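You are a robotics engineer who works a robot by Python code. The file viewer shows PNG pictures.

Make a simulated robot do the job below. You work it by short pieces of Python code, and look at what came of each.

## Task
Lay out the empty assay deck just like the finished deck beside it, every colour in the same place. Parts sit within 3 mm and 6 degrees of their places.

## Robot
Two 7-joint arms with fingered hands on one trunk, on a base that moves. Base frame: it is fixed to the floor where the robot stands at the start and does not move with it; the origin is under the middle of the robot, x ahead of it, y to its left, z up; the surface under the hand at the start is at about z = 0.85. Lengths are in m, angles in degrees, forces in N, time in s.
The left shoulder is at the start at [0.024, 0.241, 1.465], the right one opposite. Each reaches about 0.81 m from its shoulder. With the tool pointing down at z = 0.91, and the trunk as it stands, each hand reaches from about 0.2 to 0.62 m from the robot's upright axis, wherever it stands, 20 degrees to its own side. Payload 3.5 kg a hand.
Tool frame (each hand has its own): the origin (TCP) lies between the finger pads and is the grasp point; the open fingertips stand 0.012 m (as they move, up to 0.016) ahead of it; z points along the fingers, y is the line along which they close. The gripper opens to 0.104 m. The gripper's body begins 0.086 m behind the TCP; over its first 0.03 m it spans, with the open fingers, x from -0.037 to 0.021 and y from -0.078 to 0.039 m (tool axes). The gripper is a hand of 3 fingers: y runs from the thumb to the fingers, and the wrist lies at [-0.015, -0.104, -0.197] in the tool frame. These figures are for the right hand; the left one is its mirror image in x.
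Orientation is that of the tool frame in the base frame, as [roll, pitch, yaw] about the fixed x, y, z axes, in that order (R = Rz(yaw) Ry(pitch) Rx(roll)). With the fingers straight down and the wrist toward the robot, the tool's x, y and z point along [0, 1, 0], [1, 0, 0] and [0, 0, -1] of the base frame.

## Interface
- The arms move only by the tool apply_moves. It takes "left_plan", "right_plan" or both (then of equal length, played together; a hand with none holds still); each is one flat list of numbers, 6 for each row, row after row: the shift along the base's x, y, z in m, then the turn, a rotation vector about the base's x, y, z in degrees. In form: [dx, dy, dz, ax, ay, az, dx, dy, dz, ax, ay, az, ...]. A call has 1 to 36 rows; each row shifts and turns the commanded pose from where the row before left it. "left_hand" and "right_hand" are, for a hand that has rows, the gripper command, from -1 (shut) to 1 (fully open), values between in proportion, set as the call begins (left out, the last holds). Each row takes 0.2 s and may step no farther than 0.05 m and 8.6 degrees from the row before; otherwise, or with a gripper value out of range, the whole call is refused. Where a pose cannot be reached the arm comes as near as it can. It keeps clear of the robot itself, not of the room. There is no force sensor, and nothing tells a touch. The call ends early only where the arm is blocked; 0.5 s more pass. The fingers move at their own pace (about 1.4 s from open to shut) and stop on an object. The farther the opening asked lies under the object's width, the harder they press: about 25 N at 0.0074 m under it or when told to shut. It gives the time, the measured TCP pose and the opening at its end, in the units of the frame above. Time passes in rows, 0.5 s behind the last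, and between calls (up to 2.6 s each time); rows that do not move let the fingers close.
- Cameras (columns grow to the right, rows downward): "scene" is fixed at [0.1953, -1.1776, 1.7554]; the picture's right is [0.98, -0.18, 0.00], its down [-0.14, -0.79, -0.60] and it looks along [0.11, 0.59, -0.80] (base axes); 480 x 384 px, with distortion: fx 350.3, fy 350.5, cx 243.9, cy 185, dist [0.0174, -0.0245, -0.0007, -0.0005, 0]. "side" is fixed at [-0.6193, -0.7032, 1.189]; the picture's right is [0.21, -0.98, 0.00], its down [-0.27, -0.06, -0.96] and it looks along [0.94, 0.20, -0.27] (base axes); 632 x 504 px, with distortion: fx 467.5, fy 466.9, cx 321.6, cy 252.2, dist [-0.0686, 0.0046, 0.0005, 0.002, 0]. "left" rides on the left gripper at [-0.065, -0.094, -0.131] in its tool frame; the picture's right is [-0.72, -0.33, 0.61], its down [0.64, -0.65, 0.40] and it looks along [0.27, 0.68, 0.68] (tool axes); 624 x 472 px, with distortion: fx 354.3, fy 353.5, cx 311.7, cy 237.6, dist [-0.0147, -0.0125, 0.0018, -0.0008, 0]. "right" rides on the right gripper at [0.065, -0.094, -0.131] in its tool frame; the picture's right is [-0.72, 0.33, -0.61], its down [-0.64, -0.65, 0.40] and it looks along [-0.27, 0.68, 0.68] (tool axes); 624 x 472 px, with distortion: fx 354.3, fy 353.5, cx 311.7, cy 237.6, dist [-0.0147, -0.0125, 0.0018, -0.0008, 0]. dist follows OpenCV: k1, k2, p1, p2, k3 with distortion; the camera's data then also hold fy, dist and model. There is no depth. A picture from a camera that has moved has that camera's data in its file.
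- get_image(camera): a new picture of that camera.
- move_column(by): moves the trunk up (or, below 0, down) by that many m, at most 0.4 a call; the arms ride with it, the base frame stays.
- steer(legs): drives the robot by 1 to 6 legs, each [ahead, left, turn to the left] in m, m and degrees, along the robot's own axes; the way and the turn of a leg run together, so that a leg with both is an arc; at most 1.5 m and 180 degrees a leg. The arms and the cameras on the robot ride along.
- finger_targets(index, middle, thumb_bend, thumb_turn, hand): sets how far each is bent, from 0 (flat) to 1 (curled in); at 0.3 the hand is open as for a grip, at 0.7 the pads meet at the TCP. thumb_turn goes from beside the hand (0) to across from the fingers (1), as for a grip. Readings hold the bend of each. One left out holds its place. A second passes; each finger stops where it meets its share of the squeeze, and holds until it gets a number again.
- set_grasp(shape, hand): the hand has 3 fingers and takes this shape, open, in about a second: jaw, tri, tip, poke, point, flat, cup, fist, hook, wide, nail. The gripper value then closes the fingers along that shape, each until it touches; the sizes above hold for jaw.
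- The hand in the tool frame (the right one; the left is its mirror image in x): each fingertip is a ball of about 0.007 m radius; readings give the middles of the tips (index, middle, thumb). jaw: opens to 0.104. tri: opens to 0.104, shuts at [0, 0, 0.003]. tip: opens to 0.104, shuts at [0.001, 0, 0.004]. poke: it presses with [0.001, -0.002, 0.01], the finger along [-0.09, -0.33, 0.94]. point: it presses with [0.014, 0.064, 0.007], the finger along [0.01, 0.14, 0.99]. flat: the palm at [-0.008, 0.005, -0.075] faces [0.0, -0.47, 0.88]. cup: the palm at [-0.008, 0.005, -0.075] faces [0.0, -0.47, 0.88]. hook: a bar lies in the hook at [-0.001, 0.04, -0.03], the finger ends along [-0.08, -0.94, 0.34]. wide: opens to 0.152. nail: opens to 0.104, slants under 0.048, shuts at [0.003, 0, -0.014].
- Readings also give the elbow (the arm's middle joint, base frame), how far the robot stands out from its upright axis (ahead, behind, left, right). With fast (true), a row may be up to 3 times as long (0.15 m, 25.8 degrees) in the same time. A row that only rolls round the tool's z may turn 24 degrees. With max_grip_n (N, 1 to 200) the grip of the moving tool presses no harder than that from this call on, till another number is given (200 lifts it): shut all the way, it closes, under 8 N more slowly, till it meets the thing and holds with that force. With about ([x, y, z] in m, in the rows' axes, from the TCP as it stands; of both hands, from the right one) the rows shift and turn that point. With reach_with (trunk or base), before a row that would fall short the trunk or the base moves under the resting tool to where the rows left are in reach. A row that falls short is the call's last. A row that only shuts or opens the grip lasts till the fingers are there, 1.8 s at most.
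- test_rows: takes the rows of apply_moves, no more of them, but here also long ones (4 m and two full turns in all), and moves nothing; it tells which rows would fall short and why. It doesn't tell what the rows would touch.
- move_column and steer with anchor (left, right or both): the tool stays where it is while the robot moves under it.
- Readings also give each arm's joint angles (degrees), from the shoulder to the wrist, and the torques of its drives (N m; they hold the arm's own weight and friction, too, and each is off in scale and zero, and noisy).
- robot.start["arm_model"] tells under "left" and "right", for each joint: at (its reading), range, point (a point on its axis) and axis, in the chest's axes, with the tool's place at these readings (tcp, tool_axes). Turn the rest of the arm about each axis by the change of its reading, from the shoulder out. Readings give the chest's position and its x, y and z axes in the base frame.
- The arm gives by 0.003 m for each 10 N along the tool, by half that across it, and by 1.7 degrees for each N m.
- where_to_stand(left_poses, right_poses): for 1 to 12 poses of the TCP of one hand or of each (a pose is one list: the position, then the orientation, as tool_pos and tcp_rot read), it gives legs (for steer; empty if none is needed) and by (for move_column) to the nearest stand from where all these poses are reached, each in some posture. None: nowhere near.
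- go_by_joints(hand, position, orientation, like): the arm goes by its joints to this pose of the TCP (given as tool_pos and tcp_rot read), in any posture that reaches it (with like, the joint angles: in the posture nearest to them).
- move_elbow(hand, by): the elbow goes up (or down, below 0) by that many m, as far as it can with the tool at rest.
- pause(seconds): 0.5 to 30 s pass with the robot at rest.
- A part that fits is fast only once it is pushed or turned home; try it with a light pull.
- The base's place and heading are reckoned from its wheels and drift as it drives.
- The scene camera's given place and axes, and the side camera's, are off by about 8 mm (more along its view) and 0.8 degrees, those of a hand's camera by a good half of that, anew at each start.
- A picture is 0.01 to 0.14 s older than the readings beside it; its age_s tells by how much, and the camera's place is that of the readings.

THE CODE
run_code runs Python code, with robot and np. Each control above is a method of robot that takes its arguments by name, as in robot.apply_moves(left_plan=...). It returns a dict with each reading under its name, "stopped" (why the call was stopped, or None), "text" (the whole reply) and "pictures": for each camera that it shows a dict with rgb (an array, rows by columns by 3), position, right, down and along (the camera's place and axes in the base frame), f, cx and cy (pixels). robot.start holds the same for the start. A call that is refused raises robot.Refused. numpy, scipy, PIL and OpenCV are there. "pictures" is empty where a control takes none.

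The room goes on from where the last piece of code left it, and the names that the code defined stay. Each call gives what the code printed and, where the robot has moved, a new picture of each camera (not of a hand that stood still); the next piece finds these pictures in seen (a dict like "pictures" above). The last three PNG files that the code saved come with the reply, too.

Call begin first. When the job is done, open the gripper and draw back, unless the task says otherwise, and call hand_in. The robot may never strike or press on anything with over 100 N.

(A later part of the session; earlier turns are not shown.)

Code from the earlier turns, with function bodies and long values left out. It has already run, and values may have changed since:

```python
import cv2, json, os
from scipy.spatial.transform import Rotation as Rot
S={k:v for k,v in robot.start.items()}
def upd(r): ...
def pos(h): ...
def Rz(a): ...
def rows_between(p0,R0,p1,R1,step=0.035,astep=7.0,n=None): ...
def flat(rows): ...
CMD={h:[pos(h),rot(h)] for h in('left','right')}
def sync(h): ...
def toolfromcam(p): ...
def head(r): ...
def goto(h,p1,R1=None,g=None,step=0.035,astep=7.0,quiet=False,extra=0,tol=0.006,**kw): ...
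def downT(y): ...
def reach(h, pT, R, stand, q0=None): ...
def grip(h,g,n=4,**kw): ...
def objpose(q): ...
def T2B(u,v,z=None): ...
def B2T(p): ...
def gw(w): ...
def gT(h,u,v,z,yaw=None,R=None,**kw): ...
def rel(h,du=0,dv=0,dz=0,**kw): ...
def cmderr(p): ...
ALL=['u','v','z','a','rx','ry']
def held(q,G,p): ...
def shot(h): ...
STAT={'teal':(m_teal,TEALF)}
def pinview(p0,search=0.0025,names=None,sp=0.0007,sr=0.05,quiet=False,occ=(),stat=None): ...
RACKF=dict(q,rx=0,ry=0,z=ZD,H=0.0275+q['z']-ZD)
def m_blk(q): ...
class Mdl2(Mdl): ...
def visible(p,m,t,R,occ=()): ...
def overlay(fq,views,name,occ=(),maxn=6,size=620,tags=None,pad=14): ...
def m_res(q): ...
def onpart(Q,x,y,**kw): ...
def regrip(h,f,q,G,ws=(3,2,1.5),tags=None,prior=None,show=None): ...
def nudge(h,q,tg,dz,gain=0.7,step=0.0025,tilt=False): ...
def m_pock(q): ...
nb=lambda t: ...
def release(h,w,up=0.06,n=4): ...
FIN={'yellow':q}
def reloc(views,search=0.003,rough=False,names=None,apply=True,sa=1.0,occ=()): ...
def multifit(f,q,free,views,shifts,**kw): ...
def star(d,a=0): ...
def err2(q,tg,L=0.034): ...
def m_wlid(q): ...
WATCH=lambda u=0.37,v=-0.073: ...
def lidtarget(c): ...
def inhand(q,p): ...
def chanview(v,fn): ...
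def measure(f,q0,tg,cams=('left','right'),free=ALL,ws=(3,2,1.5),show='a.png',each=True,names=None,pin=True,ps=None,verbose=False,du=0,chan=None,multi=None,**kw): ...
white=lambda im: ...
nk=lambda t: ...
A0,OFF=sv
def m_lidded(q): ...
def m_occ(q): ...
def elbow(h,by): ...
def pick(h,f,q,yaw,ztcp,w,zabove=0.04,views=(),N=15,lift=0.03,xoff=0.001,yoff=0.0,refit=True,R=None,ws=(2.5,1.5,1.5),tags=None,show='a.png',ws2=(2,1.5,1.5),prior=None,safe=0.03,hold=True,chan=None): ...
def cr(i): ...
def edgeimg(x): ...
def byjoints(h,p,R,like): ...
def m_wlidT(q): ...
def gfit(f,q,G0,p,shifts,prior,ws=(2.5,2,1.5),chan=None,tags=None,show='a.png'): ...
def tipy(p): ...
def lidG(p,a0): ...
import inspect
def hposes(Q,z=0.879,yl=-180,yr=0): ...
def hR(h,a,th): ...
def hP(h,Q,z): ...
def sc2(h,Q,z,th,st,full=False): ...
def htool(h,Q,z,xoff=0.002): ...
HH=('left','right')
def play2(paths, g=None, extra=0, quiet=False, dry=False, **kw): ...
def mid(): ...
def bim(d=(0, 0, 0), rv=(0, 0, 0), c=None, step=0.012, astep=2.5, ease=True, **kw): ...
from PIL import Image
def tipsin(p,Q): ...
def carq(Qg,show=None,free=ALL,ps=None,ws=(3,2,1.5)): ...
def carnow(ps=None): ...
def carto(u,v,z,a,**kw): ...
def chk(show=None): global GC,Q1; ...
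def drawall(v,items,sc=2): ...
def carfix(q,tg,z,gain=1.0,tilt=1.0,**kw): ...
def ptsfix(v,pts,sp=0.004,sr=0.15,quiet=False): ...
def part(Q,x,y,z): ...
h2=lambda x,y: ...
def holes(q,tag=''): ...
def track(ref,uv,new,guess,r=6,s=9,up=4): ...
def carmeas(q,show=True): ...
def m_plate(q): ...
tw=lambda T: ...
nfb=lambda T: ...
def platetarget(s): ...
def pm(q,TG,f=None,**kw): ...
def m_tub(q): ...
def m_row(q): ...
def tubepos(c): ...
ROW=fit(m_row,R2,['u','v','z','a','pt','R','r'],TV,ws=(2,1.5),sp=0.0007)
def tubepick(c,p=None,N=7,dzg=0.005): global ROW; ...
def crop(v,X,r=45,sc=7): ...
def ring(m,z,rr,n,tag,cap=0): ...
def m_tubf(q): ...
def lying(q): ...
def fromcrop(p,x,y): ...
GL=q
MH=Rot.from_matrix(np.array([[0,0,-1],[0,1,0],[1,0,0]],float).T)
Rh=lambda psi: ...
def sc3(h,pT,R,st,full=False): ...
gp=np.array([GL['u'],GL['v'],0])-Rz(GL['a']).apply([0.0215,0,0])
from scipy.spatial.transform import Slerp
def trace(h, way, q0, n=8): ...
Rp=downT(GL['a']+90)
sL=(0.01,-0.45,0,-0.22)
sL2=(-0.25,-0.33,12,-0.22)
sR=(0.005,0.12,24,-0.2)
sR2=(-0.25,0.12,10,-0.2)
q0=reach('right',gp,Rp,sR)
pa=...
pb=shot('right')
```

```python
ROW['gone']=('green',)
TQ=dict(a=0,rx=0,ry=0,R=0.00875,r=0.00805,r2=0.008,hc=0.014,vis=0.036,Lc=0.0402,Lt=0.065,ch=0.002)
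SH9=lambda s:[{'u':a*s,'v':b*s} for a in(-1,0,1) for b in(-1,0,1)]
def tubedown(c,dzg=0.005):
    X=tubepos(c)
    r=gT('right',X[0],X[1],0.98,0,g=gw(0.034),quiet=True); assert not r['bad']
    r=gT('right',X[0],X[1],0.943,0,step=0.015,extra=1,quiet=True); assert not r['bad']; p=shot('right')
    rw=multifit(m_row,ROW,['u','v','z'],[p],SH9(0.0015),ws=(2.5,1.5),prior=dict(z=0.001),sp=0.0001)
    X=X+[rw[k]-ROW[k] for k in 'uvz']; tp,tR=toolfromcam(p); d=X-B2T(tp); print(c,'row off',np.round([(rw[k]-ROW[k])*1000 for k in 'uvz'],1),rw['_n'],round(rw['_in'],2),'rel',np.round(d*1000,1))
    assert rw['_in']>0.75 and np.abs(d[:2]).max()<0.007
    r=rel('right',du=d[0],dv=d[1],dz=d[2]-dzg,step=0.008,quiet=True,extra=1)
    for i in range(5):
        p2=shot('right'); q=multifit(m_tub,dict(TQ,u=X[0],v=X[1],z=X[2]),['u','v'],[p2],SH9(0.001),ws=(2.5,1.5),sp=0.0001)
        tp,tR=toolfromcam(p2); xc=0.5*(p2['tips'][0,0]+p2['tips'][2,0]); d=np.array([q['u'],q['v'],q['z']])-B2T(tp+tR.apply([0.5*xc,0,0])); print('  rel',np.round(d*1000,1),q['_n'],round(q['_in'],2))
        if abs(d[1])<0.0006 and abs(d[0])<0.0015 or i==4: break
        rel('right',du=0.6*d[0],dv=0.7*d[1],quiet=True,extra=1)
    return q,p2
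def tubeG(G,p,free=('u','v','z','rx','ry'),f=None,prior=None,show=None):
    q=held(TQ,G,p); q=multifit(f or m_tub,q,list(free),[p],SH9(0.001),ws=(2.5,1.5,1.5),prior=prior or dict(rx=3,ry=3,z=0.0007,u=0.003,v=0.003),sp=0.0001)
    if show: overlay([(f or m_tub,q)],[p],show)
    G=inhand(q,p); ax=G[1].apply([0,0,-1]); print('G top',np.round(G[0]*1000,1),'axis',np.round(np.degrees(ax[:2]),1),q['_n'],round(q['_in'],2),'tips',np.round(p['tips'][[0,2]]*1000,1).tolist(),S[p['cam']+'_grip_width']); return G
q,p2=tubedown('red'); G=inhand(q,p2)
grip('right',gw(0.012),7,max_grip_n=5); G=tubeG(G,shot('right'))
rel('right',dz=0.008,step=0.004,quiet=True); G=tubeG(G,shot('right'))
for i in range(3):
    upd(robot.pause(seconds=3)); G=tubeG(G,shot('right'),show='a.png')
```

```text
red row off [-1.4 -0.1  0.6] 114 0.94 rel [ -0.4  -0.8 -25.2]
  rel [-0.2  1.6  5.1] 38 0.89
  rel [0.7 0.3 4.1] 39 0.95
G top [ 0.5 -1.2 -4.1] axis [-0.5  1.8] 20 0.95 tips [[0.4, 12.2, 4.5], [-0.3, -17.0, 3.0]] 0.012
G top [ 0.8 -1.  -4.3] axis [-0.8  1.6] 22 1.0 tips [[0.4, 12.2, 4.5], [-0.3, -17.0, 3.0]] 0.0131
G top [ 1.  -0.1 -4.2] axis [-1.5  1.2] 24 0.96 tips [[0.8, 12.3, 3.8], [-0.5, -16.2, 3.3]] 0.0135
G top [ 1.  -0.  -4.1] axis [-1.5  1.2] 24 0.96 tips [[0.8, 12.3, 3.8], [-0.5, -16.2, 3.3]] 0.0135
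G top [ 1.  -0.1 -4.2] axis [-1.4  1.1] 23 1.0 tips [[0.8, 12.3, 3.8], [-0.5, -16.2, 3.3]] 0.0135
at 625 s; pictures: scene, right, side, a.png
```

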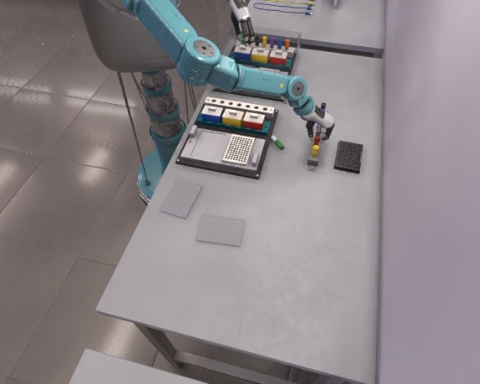

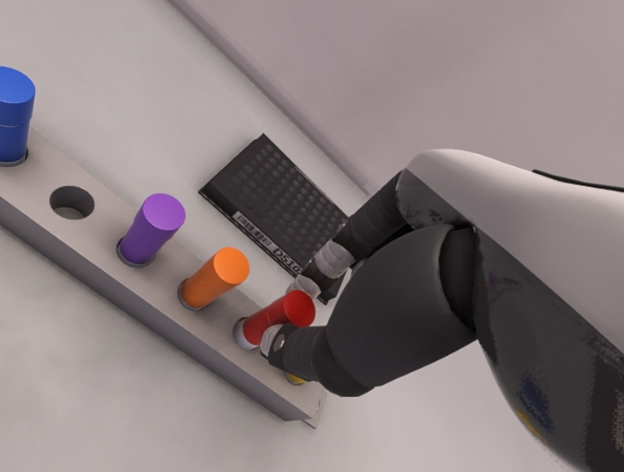

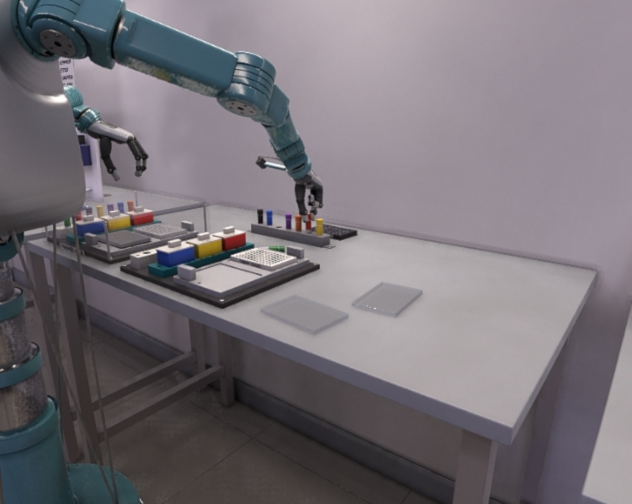

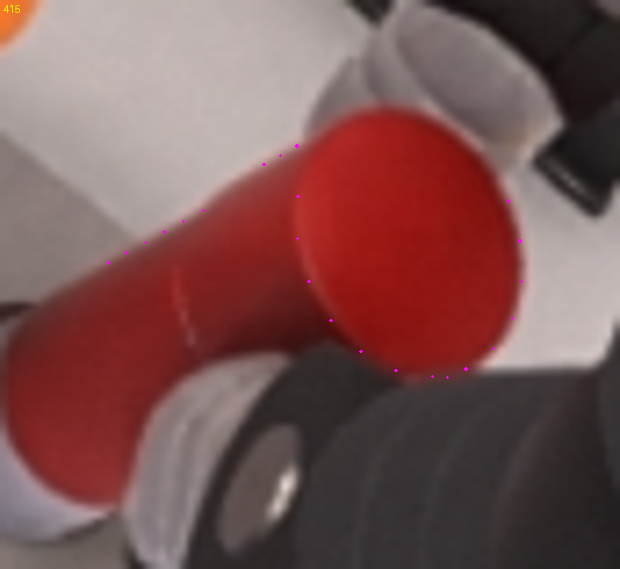

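```python
P0=CMD['right'][0].copy()
for y in(18,-12,0): r=goto('right',P0,downT(y),quiet=True)
G=tubeG(G,shot('right'))
r=upd(robot.apply_moves(right_plan=[0,0,0.006,0,0,0, 0,0,-0.006,0,0,0]*3)); G=tubeG(G,shot('right'))
rel('right',dz=0.022,step=0.005,quiet=True); G=tubeG(G,shot('right'))
upd(robot.pause(seconds=4)); p=shot('right'); G=tubeG(G,p,f=m_tubf,show='a.png')
```

```text
G top [ 1.1 -0.1 -4.2] axis [-1.2  1. ] 25 0.96 tips [[0.8, 12.3, 3.8], [-0.5, -16.2, 3.3]] 0.0135
G top [ 1.2 -0.3 -4.3] axis [-1.2  1.4] 23 1.0 tips [[0.8, 12.3, 3.8], [-0.5, -16.2, 3.3]] 0.0135
G top [ 1.2  0.1 -4.1] axis [-1.5  0.7] 24 0.96 tips [[0.8, 12.3, 3.8], [-0.5, -16.2, 3.3]] 0.0135
G top [ 1.8 -1.2 -4.4] axis [-1.  1.] 56 0.93 tips [[-0.6, 12.1, 4.1], [0.3, -18.0, 2.6]] 0.0125
at 635 s; pictures: scene, right, side, a.png
```

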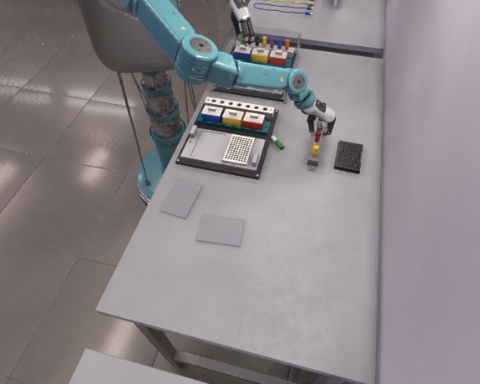

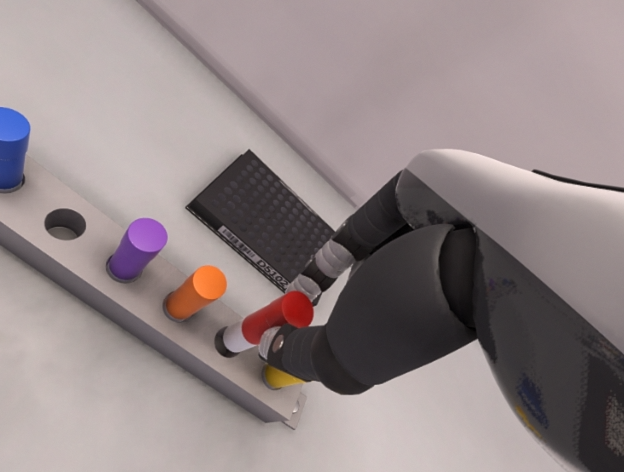

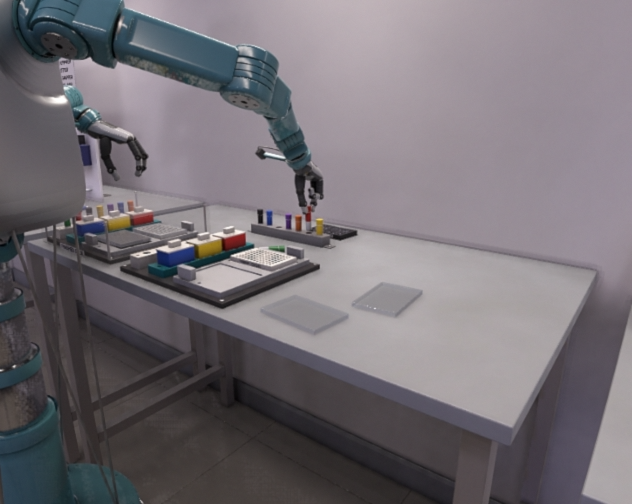

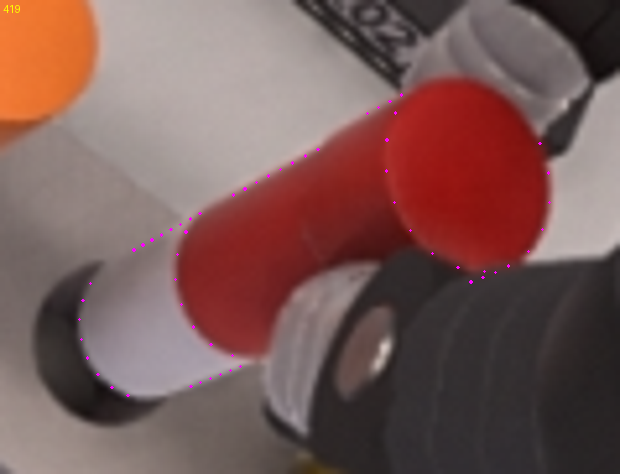

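```python
for i in range(5):
    upd(robot.pause(seconds=3)); p=shot('right'); G=tubeG(G,p,f=m_tubf,show='a.png'); print(S['right_bend'])
```

```text
G top [ 1.8 -1.2 -4.4] axis [-0.9  1.1] 55 0.96 tips [[-0.6, 12.1, 4.1], [0.3, -18.0, 2.6]] 0.0124
[0.65, 0.95, 0.64, 1.0]
G top [ 1.9 -1.3 -4.5] axis [-1.   1.1] 56 0.91 tips [[-0.6, 12.1, 4.1], [0.3, -18.0, 2.6]] 0.0124
[0.65, 0.95, 0.64, 1.0]
G top [ 1.9 -1.3 -4.4] axis [-1.   1.1] 56 0.95 tips [[-0.6, 12.1, 4.1], [0.3, -18.0, 2.6]] 0.0124
[0.65, 0.95, 0.64, 1.0]
G top [ 1.9 -1.3 -4.5] axis [-1.   1.1] 56 0.95 tips [[-0.6, 12.1, 4.1], [0.3, -18.0, 2.6]] 0.0124
[0.65, 0.95, 0.64, 1.0]
G top [ 1.9 -1.3 -4.5] axis [-1.   1.1] 55 0.93 tips [[-0.6, 12.1, 4.1], [0.3, -18.0, 2.6]] 0.0124
[0.65, 0.95, 0.64, 1.0]
at 650 s; pictures: scene, side, a.png
```

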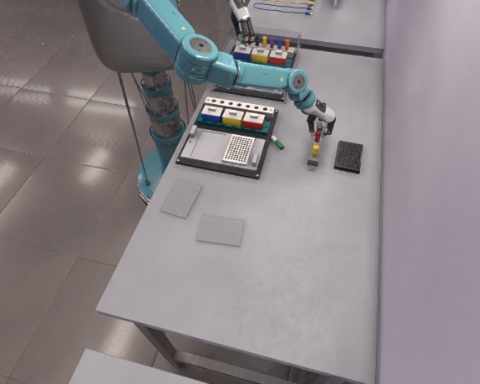

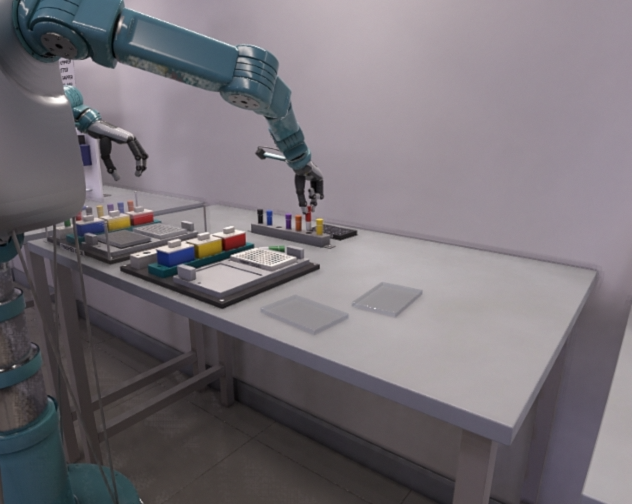

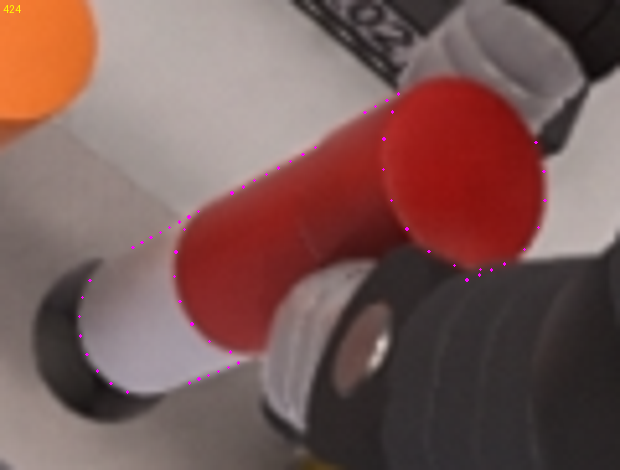

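```python
HK={'green':-3,'red':-2,'black':-1,'yellow':0,'purple':1,'blue':2,'orange':3}
def holepos(c): return np.array([RACKF['u']+HK[c]*0.033,RACKF['v'],0.8886])
def smooth(h,way,step=0.02,astep=5,**kw):
    # way: [(pB,R)], eased at both ends, one call
    rows=[]; p0,R0=CMD[h]
    for p,R in way: rows+=rows_between(p0,R0,np.array(p),R,step,astep); p0,R0=np.array(p),R
    rows=[rows[0]*0.33,rows[0]*0.67]+rows[1:-1]+[rows[-1]*0.67,rows[-1]*0.33,np.zeros(6)] if len(rows)>1 else rows+[np.zeros(6)]
    t=robot.test_rows(**{h+'_plan':flat(rows[:36])}); t=t['text'] if isinstance(t,dict) else t
    assert 'every' in t,t
    for i in range(0,len(rows),36):
        r=upd(robot.apply_moves(**{h+'_plan':flat(rows[i:i+36])},**kw))
        if r['stopped'] or 'short' in r['text']: sync(h); raise RuntimeError(head(r))
    CMD[h]=[p0,R0]; print(h,'at',np.round(B2T(pos(h)),4),'w',S[h+'_grip_width']); return r
def tubecarry(c,yaw=100):
    H=holepos(c); p=B2T(CMD['right'][0]); z=0.963
    smooth('right',[(T2B(p[0],p[1],z),downT(0)),(T2B(0.645,p[1],z),downT(0)),(T2B(0.57,H[1],z),downT(60))])
    assert S['right_grip_width']>0.008
    smooth('right',[(T2B(max(H[0],0.50)+0.02,H[1],z),downT(yaw)),(T2B(H[0],H[1],z),downT(yaw))])
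def tipof(q): t,R=objpose(q); return B2T(t+R.apply([0,0,-q['Lt']])),Rz(-A0).apply(R.apply([0,0,1]))
def tubemeas(c,G,h='right',show='a.png',verbose=False,each=False,cams=HH,vis=None):
    H=holepos(c); ps={k:shot(k) for k in cams}; q0=held(TQ,G,ps[h])
    V=[pinview(p,quiet=not verbose) for p in ps.values()]
    occ=[(m_occ,dict(u=RACKF['u'],v=RACKF['v'],z=0.861,a=0,L=0.262,W=0.034,H=0.0276,eps=-0.0005))]
    zb=tipof(q0)[0][2]; Lv=q0['z']-0.8886
    f=m_tubf if zb>0.889 else (lambda q: m_tub(dict(q,vis=min(Lv-0.002,0.06),ns=12)))
    kw=dict(ws=(2.5,1.5,1.5),prior=dict(rx=2,ry=2,z=0.0012,u=0.003,v=0.003),sp=0.0003)
    def rep(q,tag):
        b,ax=tipof(q); e=b-H; em=(b+ax*(H[2]-b[2])/ax[2]-H) if b[2]<H[2] else e
        print(tag,'end',np.round(e*1000,1),'at rim',np.round(em[:2]*1000,1),'lean',np.round(np.degrees(ax[:2]),1),q['_n'],round(q['_in'],2)); return e,ax
    if each:
        for v in V: rep(multifit(f,q0,['u','v','z','rx','ry'],[v],SH9(0.001),**kw),'  '+v['cam'])
    q=multifit(f,q0,['u','v','z','rx','ry'],V,SH9(0.001),**kw); e,ax=rep(q,'fit'); print('   cmd',cmderr(ps[h])[0],'w',S[h+'_grip_width'])
    if show: overlay([(f,q)],[dict(v,position=v['position']+q['_e'][k]) for k,v in enumerate(V)],show)
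    G=inhand({k:v for k,v in q.items() if k!='_e'},ps[h])
    return q,e,ax,G
ROW['gone']=('green','red')
tubecarry('red')
q,e,ax,G=tubemeas('red',G,verbose=True,each=True)
```

```text
right at [0.5688 0.0061 0.9651] w 0.0124
right at [0.3265 0.0054 0.9648] w 0.0125
pin left [ 0.41  0.31  0.23 -0.03  0.03 -0.02] eFL:0.2 edges 260 0.17
pin right [-0.3   1.68 -0.39 -0.03  0.01  0.03] fFR:0.1 eNL:0.4 edges 113 0.19
  left end [-1.1 -0.6 17.5] at rim [-1.1 -0.6] lean [-0.7 -0.7] 50 0.92
  right end [-0.3 -0.5 15. ] at rim [-0.3 -0.5] lean [-0.4 -0.9] 56 0.91
fit end [-0.6 -1.2 16.3] at rim [-0.6 -1.2] lean [-0.6 -1.2] 105 0.91
   cmd [-0.5  0.2  2.1] w 0.0125
at 659 s; pictures: scene, right, side, a.png
```

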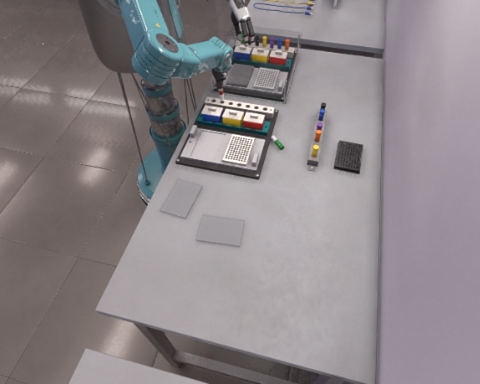

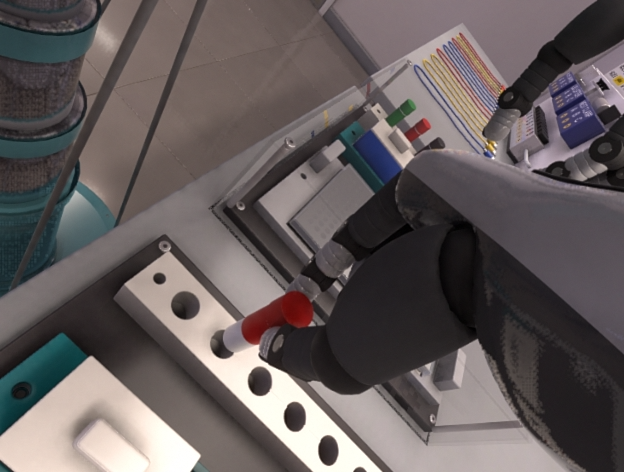

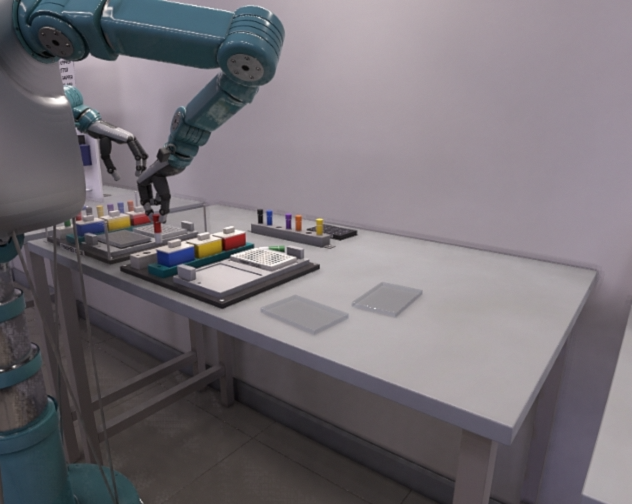

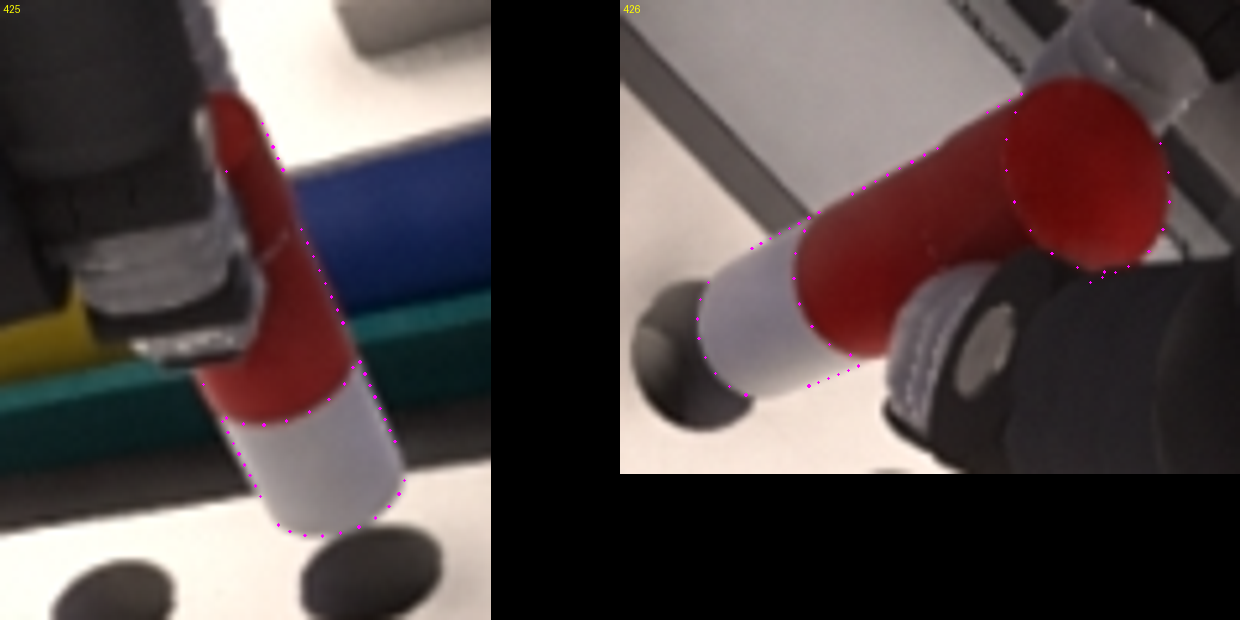

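```python
def tubefix(h,c,q,e,ax,dz,gain=0.7,tilt=0.8,step=0.004):
    b=T2B(*tipof(q)[0]); rv=Rz(A0).apply(np.cross(ax,[0,0,1]))*tilt; dR=Rot.from_rotvec(rv); p0,R0=CMD[h]
    return goto(h,b+dR.apply(p0-b)+Rz(A0).apply([-gain*e[0],-gain*e[1],dz]),dR*R0,step=step,astep=1.5,quiet=True,extra=1)
def tubealign(c,q,e,ax,G,h='right',zh=0.003,tol=0.0007):
    tubefix(h,c,q,e,ax,zh+0.002-e[2],0.8); q,e,ax,G=tubemeas(c,G,h)
    for i in range(4):
        if np.hypot(e[0],e[1])<tol and np.hypot(ax[0],ax[1])<0.025: break
        tubefix(h,c,q,e,ax,0.7*(zh-e[2]),0.6,0.6 if np.hypot(ax[0],ax[1])>0.015 else 0); q,e,ax,G=tubemeas(c,G,h)
    return q,e,ax,G
q,e,ax,G=tubealign('red',q,e,ax,G)
if np.hypot(e[0],e[1])<0.001:
    tubefix('right','red',q,e,ax,-0.005-e[2],0.4,0,step=0.003); q,e,ax,G=tubemeas('red',G)
```

```text
fit end [1.1 0.8 4.2] at rim [1.1 0.8] lean [-0.5 -0.8] 106 0.89
   cmd [0.8 0.4 0.3] w 0.0125
fit end [0.5 0.3 4.1] at rim [0.5 0.3] lean [-0.4 -0.3] 101 0.89
   cmd [0.2 0.6 1. ] w 0.0125
fit end [-0.4  0.3 -6.4] at rim [-0.5  0.3] lean [-0.5  0.1] 59 0.85
   cmd [0.2 1.1 0.5] w 0.0125
at 661 s; pictures: scene, right, side, a.png
```

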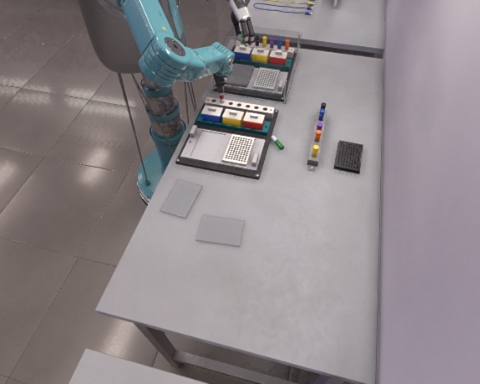

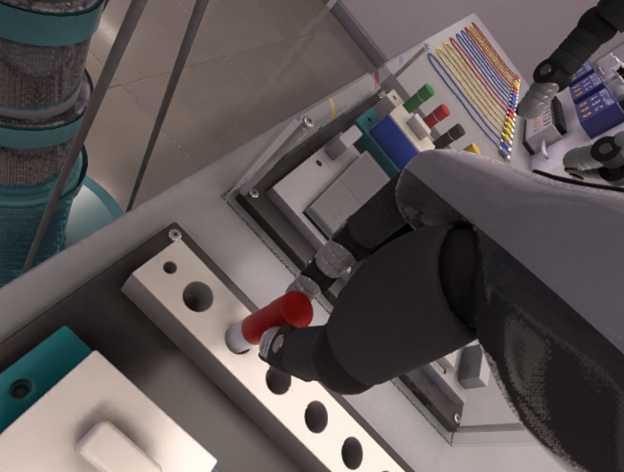

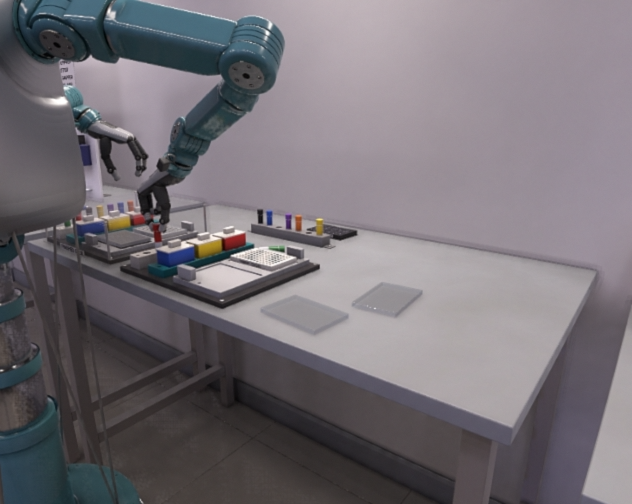

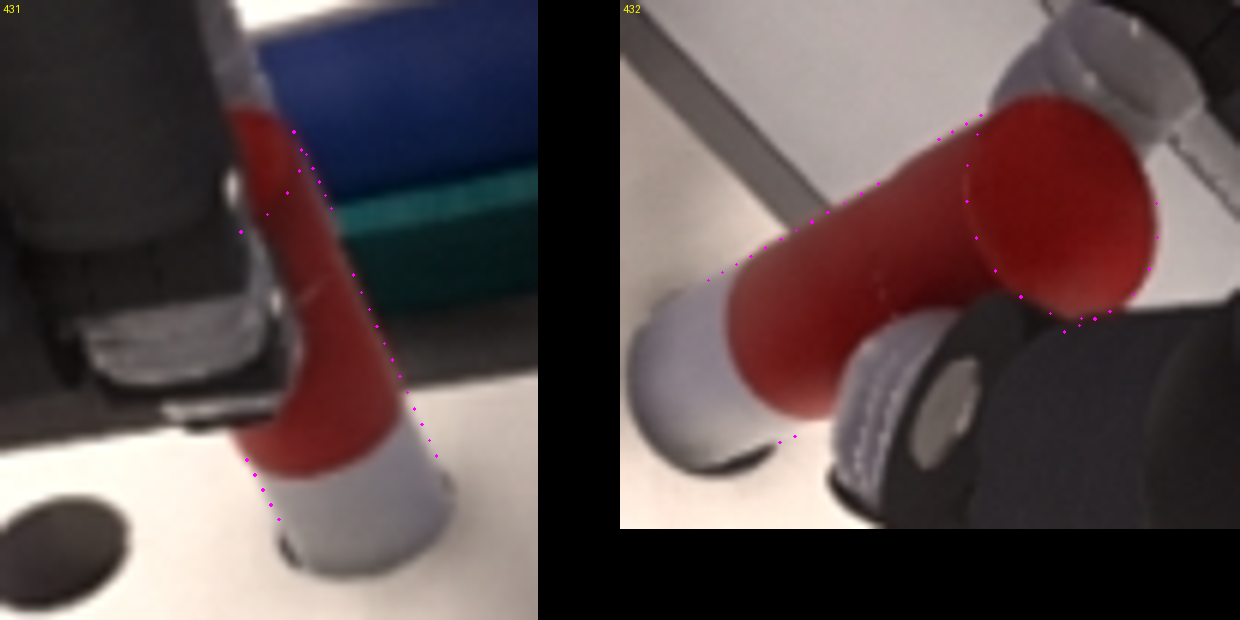

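```python
def m_tubi(q):
    m=Mdl2(); ring(m,-0.0002,q['R']-0.0001,20,'t',1)
    m.sil((0,0,-0.001),(0,0,-0.012),q['R'],n=5,tag='c'); m.sil((0,0,-0.017),(0,0,-q['Lc']+0.001),q['r'],n=8,tag='s'); ring(m,-q['Lc'],q['r'],20,'k')
    return m.done()
src=inspect.getsource(tubemeas).replace("(lambda q: m_tub(dict(q,vis=min(Lv-0.002,0.06),ns=12)))","m_tubi"); exec(src)
def tubeseat(c,q,e,ax,G,h='right'):
    tubefix(h,c,q,e,ax,0.9322-q['z'],0.3,0,step=0.004); q,e,ax,G=tubemeas(c,G,h); print('top',round(q['z'],4)); return q,e,ax,G
q,e,ax,G=tubeseat('red',q,e,ax,G)
def tubefinal(c,q,show='a.png'):
    H=holepos(c); V=[pinview(shot(k),quiet=True) for k in HH]
    q=multifit(m_tubi,dict(TQ,u=H[0],v=H[1],z=0.932),['u','v','z','rx','ry'],V,SH9(0.001),ws=(2.5,1.5,1.5),prior=dict(rx=2,ry=2,z=0.002),sp=0.0003)
    print(c,'final top',np.round([(q['u']-H[0])*1000,(q['v']-H[1])*1000],1),round(q['z'],4),'tilt',round(q['rx'],1),round(q['ry'],1),q['_n'],round(q['_in'],2))
    if show: overlay([(m_tubi,q)],V,show)
    FIN['tube_'+c]={k:q[k] for k in ALL}; STAT['t_'+c]=(m_occ,dict(u=H[0],v=H[1],z=0.8886,a=0,L=0.018,W=0.018,H=0.0435)); return q
if q['z']<0.9345:
    release('right',0.034,0.035); q=tubefinal('red',q)
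```

```text
fit end [ -0.4   0.4 -20.5] at rim [-1.1  0.3] lean [-1.9 -0.3] 56 0.98
   cmd [-2.   0.5  0.7] w 0.0125
top 0.933
red final top [0.3 0.1] 0.9311 tilt 0.2 -0.1 81 0.95
at 666 s; pictures: scene, right, side, a.png
```

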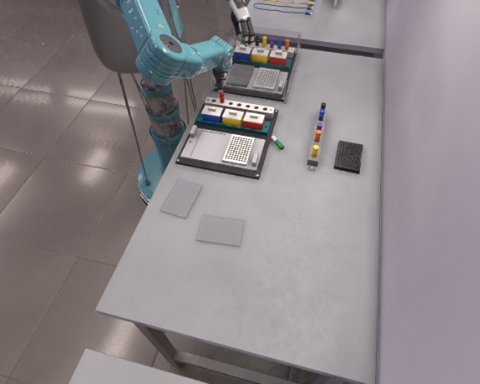

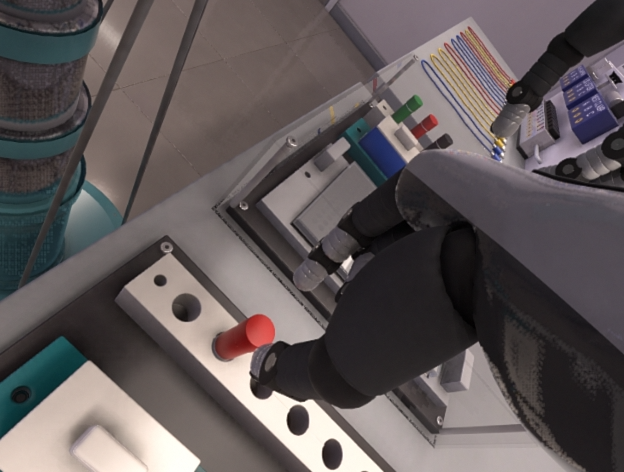

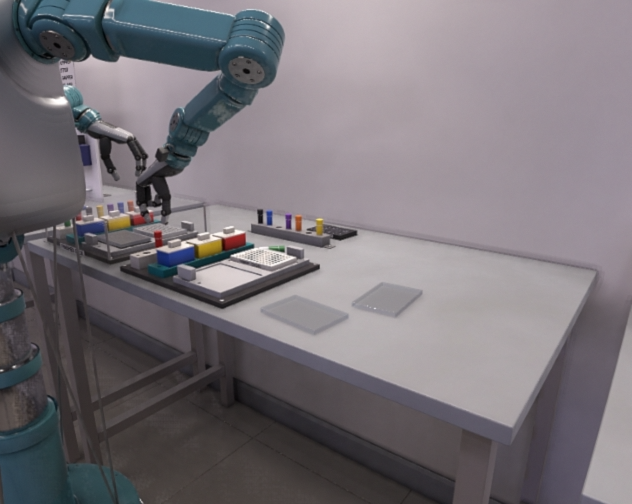

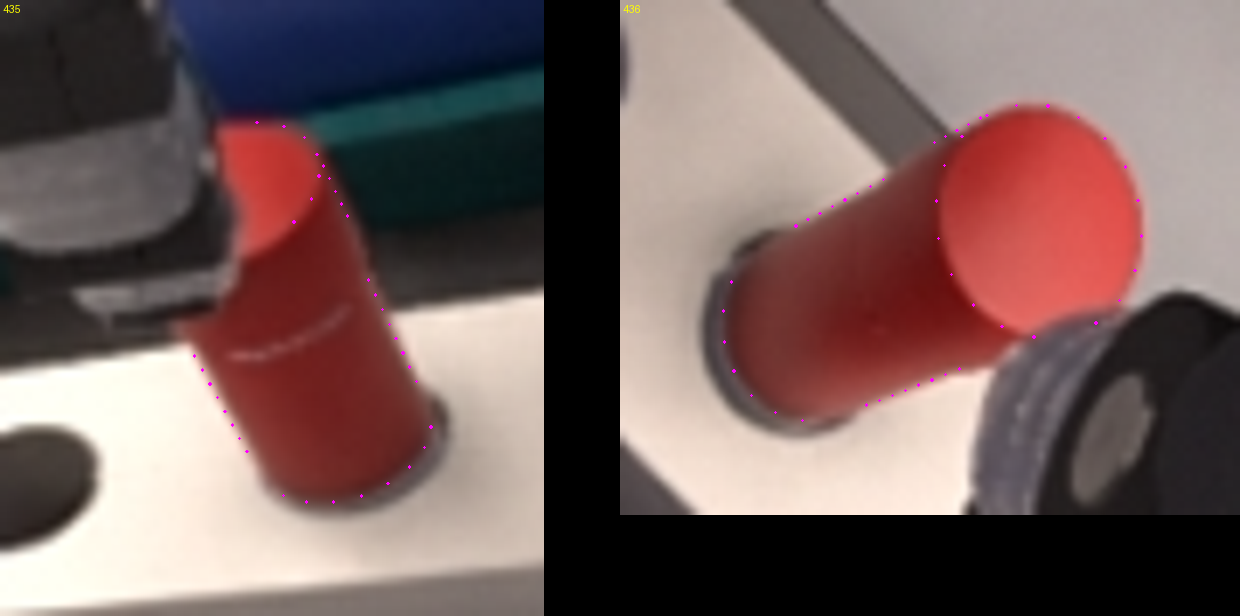

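```python
def tubeget(c):
    p=B2T(CMD['right'][0]); X=tubepos(c)
    smooth('right',[(T2B(p[0],p[1],0.972),CMD['right'][1]),(T2B(max(p[0],0.53),0.0,0.98),downT(80)),(T2B(0.62,0.5*X[1],0.98),downT(20))],step=0.035,astep=7)
    q,p2=tubedown(c); G=inhand(q,p2)
    grip('right',gw(0.012),7,max_grip_n=5); G=tubeG(G,shot('right'))
    rel('right',dz=0.010,step=0.004,quiet=True); upd(robot.pause(seconds=2)); G=tubeG(G,shot('right'))
    assert 0.0095<S['right_grip_width']<0.017 and abs(G[0][0])<0.0032
    rel('right',dz=0.020,step=0.005,quiet=True); upd(robot.pause(seconds=1.5)); G1=tubeG(G,shot('right'),f=m_tubf)
    upd(robot.pause(seconds=3)); G=tubeG(G1,shot('right'),f=m_tubf,show='b.png')
    ROW['gone']=tuple(ROW['gone'])+(c,)
    ok=abs(G[0][0]-G1[0][0])<0.0006 and abs(G[0][0])<0.0035 and S['right_grip_width']>0.0095
    print('steady',ok); return G,ok
def tubeput(c,G,yaw=100):
    tubecarry(c,yaw); q,e,ax,G=tubemeas(c,G); assert q['_in']>0.7 and q['_n']>50
    q,e,ax,G=tubealign(c,q,e,ax,G); assert np.hypot(e[0],e[1])<0.0011 and q['_in']>0.7
    tubefix('right',c,q,e,ax,-0.005-e[2],0.4,0,step=0.003); q,e,ax,G=tubemeas(c,G); assert e[2]<-0.003
    tubefix('right',c,q,e,ax,0.9315-q['z'],0.3,0,step=0.004); q,e,ax,G=tubemeas(c,G); assert q['z']<0.9345
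    release('right',0.034,0.038); return tubefinal(c,q)
G,ok=tubeget('black')
```

```text
right at [0.6201 0.0241 0.9809] w 0.0311
black row off [ 0.3 -0.1  0.9] 79 0.92 rel [ -0.1  -2.6 -26.2]
  rel [ 0.6 -0.3  5.7] 39 0.92
G top [-0.3  1.1 -5.5] axis [ 1.4 -3.3] 21 0.9 tips [[0.7, 13.1, 4.2], [-0.3, -15.3, 2.9]] 0.0144
G top [-0.3  1.2 -5.5] axis [ 1.5 -3.6] 21 0.9 tips [[0.7, 13.1, 4.2], [-0.3, -15.3, 2.9]] 0.0144
G top [-0.1  1.  -5.5] axis [ 0.4 -2. ] 53 0.92 tips [[0.7, 13.1, 4.2], [-0.3, -15.3, 2.9]] 0.0144
G top [ 0.2  0.4 -6. ] axis [ 0.2 -1.6] 49 0.98 tips [[0.7, 13.1, 4.2], [-0.3, -15.3, 2.9]] 0.0144
steady True
at 685 s; pictures: scene, right, side, b.png
```

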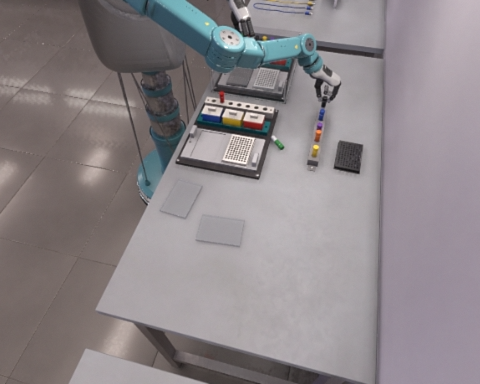

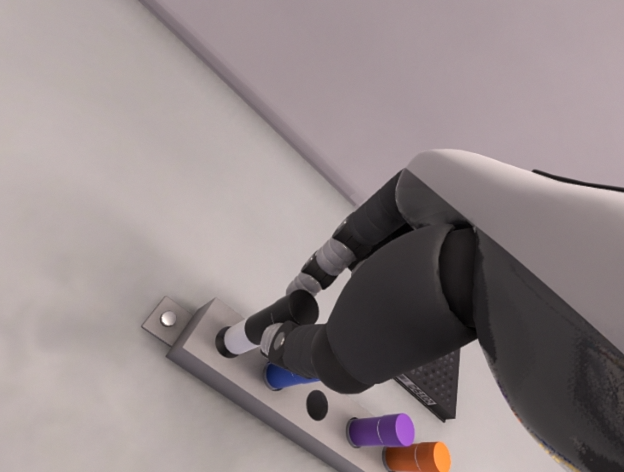

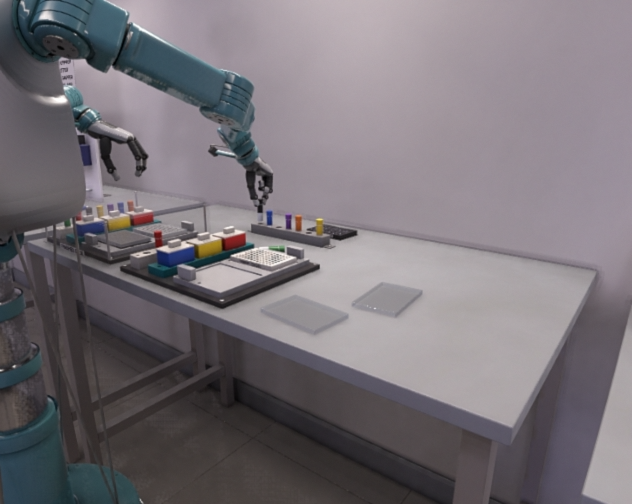

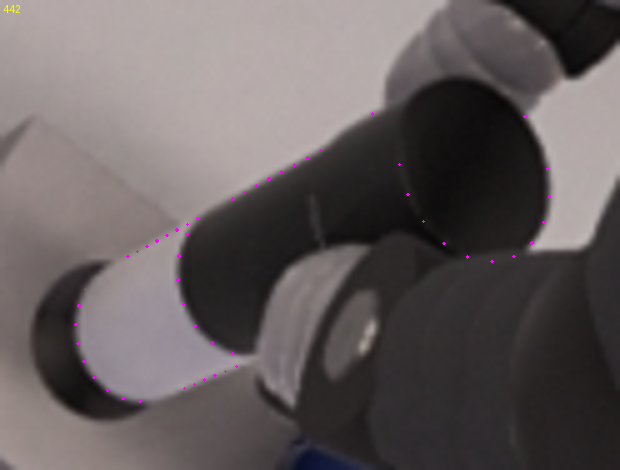

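```python
q=tubeput('black',G)
```

```text
right at [0.5694 0.0053 0.9639] w 0.0144
right at [0.3613 0.0068 0.9619] w 0.0142
fit end [ 0.7 -1.4 15.9] at rim [ 0.7 -1.4] lean [ 0.6 -0. ] 90 0.97
   cmd [ 1.3 -0.5 -0.2] w 0.0142
fit end [-0.4  0.8  5.6] at rim [-0.4  0.8] lean [-0.1  0.3] 92 0.91
   cmd [-0.2  1.   1.1] w 0.0153
fit end [-0.2  0.7  4.2] at rim [-0.2  0.7] lean [-0.2  0.3] 90 0.93
   cmd [-0.1  1.1  1. ] w 0.0153
fit end [-0.1  0.2  3.3] at rim [-0.1  0.2] lean [-0.1  0.4] 89 0.92
   cmd [-0.   1.7  0.7] w 0.0153
fit end [ 0.7 -0.5 -5.5] at rim [ 0.6 -0.4] lean [-0.7  0.7] 44 0.98
   cmd [-0.   1.6  0.4] w 0.012
fit end [ -0.1  -0.  -21.5] at rim [-0.5  0.1] lean [-0.9  0.3] 46 0.93
   cmd [0.1 0.8 0.6] w 0.0135
black final top [-0.2 -0.5] 0.931 tilt -0.2 0.1 84 0.99
at 702 s; pictures: scene, right, side, a.png
```

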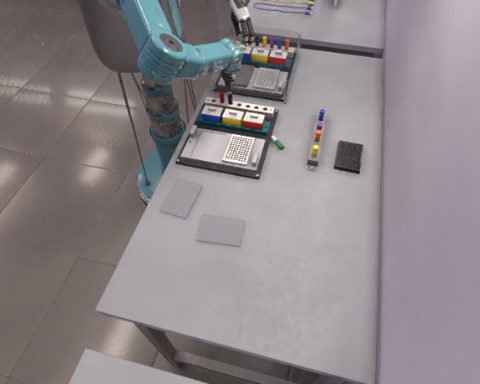

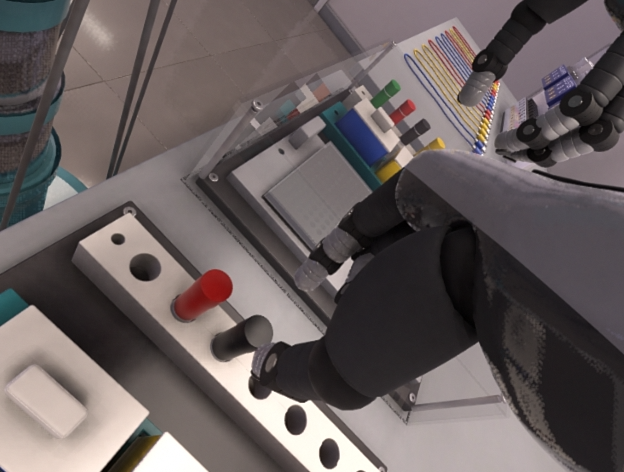

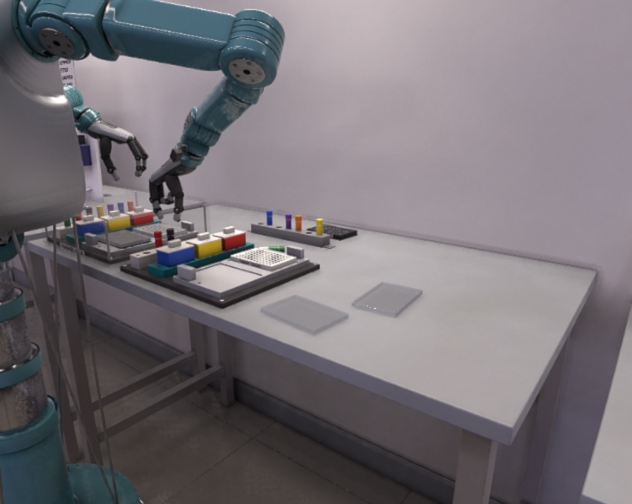

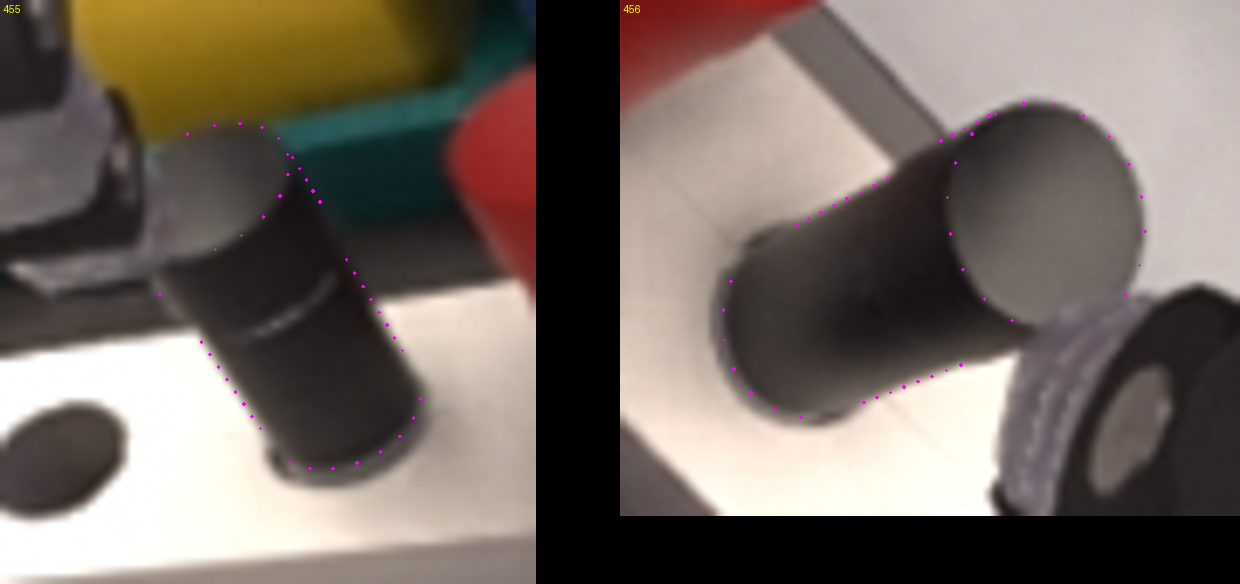

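```python
G,ok=tubeget('yellow')
if ok: q=tubeput('yellow',G)
```

```text
right at [ 0.6196 -0.0841  0.9804] w 0.0324
yellow row off [-0.4  1.9  0.9] 98 0.96 rel [ -0.5  -0.  -26.2]
  rel [-1.1  0.3  5.9] 42 0.95
G top [ 0.7 -0.2 -6. ] axis [-0.9 -1.4] 19 0.95 tips [[-0.5, 13.2, 4.9], [0.5, -16.0, 2.5]] 0.0137
G top [ 0.7 -0.1 -6. ] axis [-0.8 -1.7] 20 1.0 tips [[-0.5, 13.2, 4.9], [0.5, -16.0, 2.5]] 0.0137
G top [ 0.8 -0.3 -6.4] axis [-0.3 -2.2] 51 1.0 tips [[-0.5, 13.2, 4.9], [0.5, -16.0, 2.5]] 0.0137
G top [ 0.9 -0.4 -6.5] axis [-0.3 -2.2] 51 0.98 tips [[-0.5, 13.2, 4.9], [0.5, -16.0, 2.5]] 0.0137
steady True
right at [0.5714 0.0065 0.9633] w 0.0146
right at [0.3939 0.0071 0.9639] w 0.0136
fit end [-0.2 -1.6 16.5] at rim [-0.2 -1.6] lean [0.2 0.7] 97 0.97
   cmd [1.  0.7 0.9] w 0.0136
fit end [ 0.4 -0.9  4.7] at rim [ 0.4 -0.9] lean [-0.3  0. ] 101 0.9
   cmd [1.7 0.5 1.1] w 0.0136
fit end [ 0.2 -0.   3.2] at rim [ 0.2 -0. ] lean [-0.4  0. ] 99 0.89
   cmd [ 0.3  0.8 -0.4] w 0.0136
fit end [ 0.7  0.2 -4.6] at rim [0.6 0.2] lean [-0.6  0.2] 48 0.98
   cmd [ 1.4  0.3 -0.2] w 0.0127
fit end [ -0.   -0.5 -21.7] at rim [-0.4 -0.2] lean [-1.   0.7] 47 0.94
   cmd [0.1 0.6 0.8] w 0.0127
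yellow final top [-0.5 -0.2] 0.9313 tilt -0.1 -0.0 98 0.96
at 737 s; pictures: scene, right, side, b.png, a.png
```

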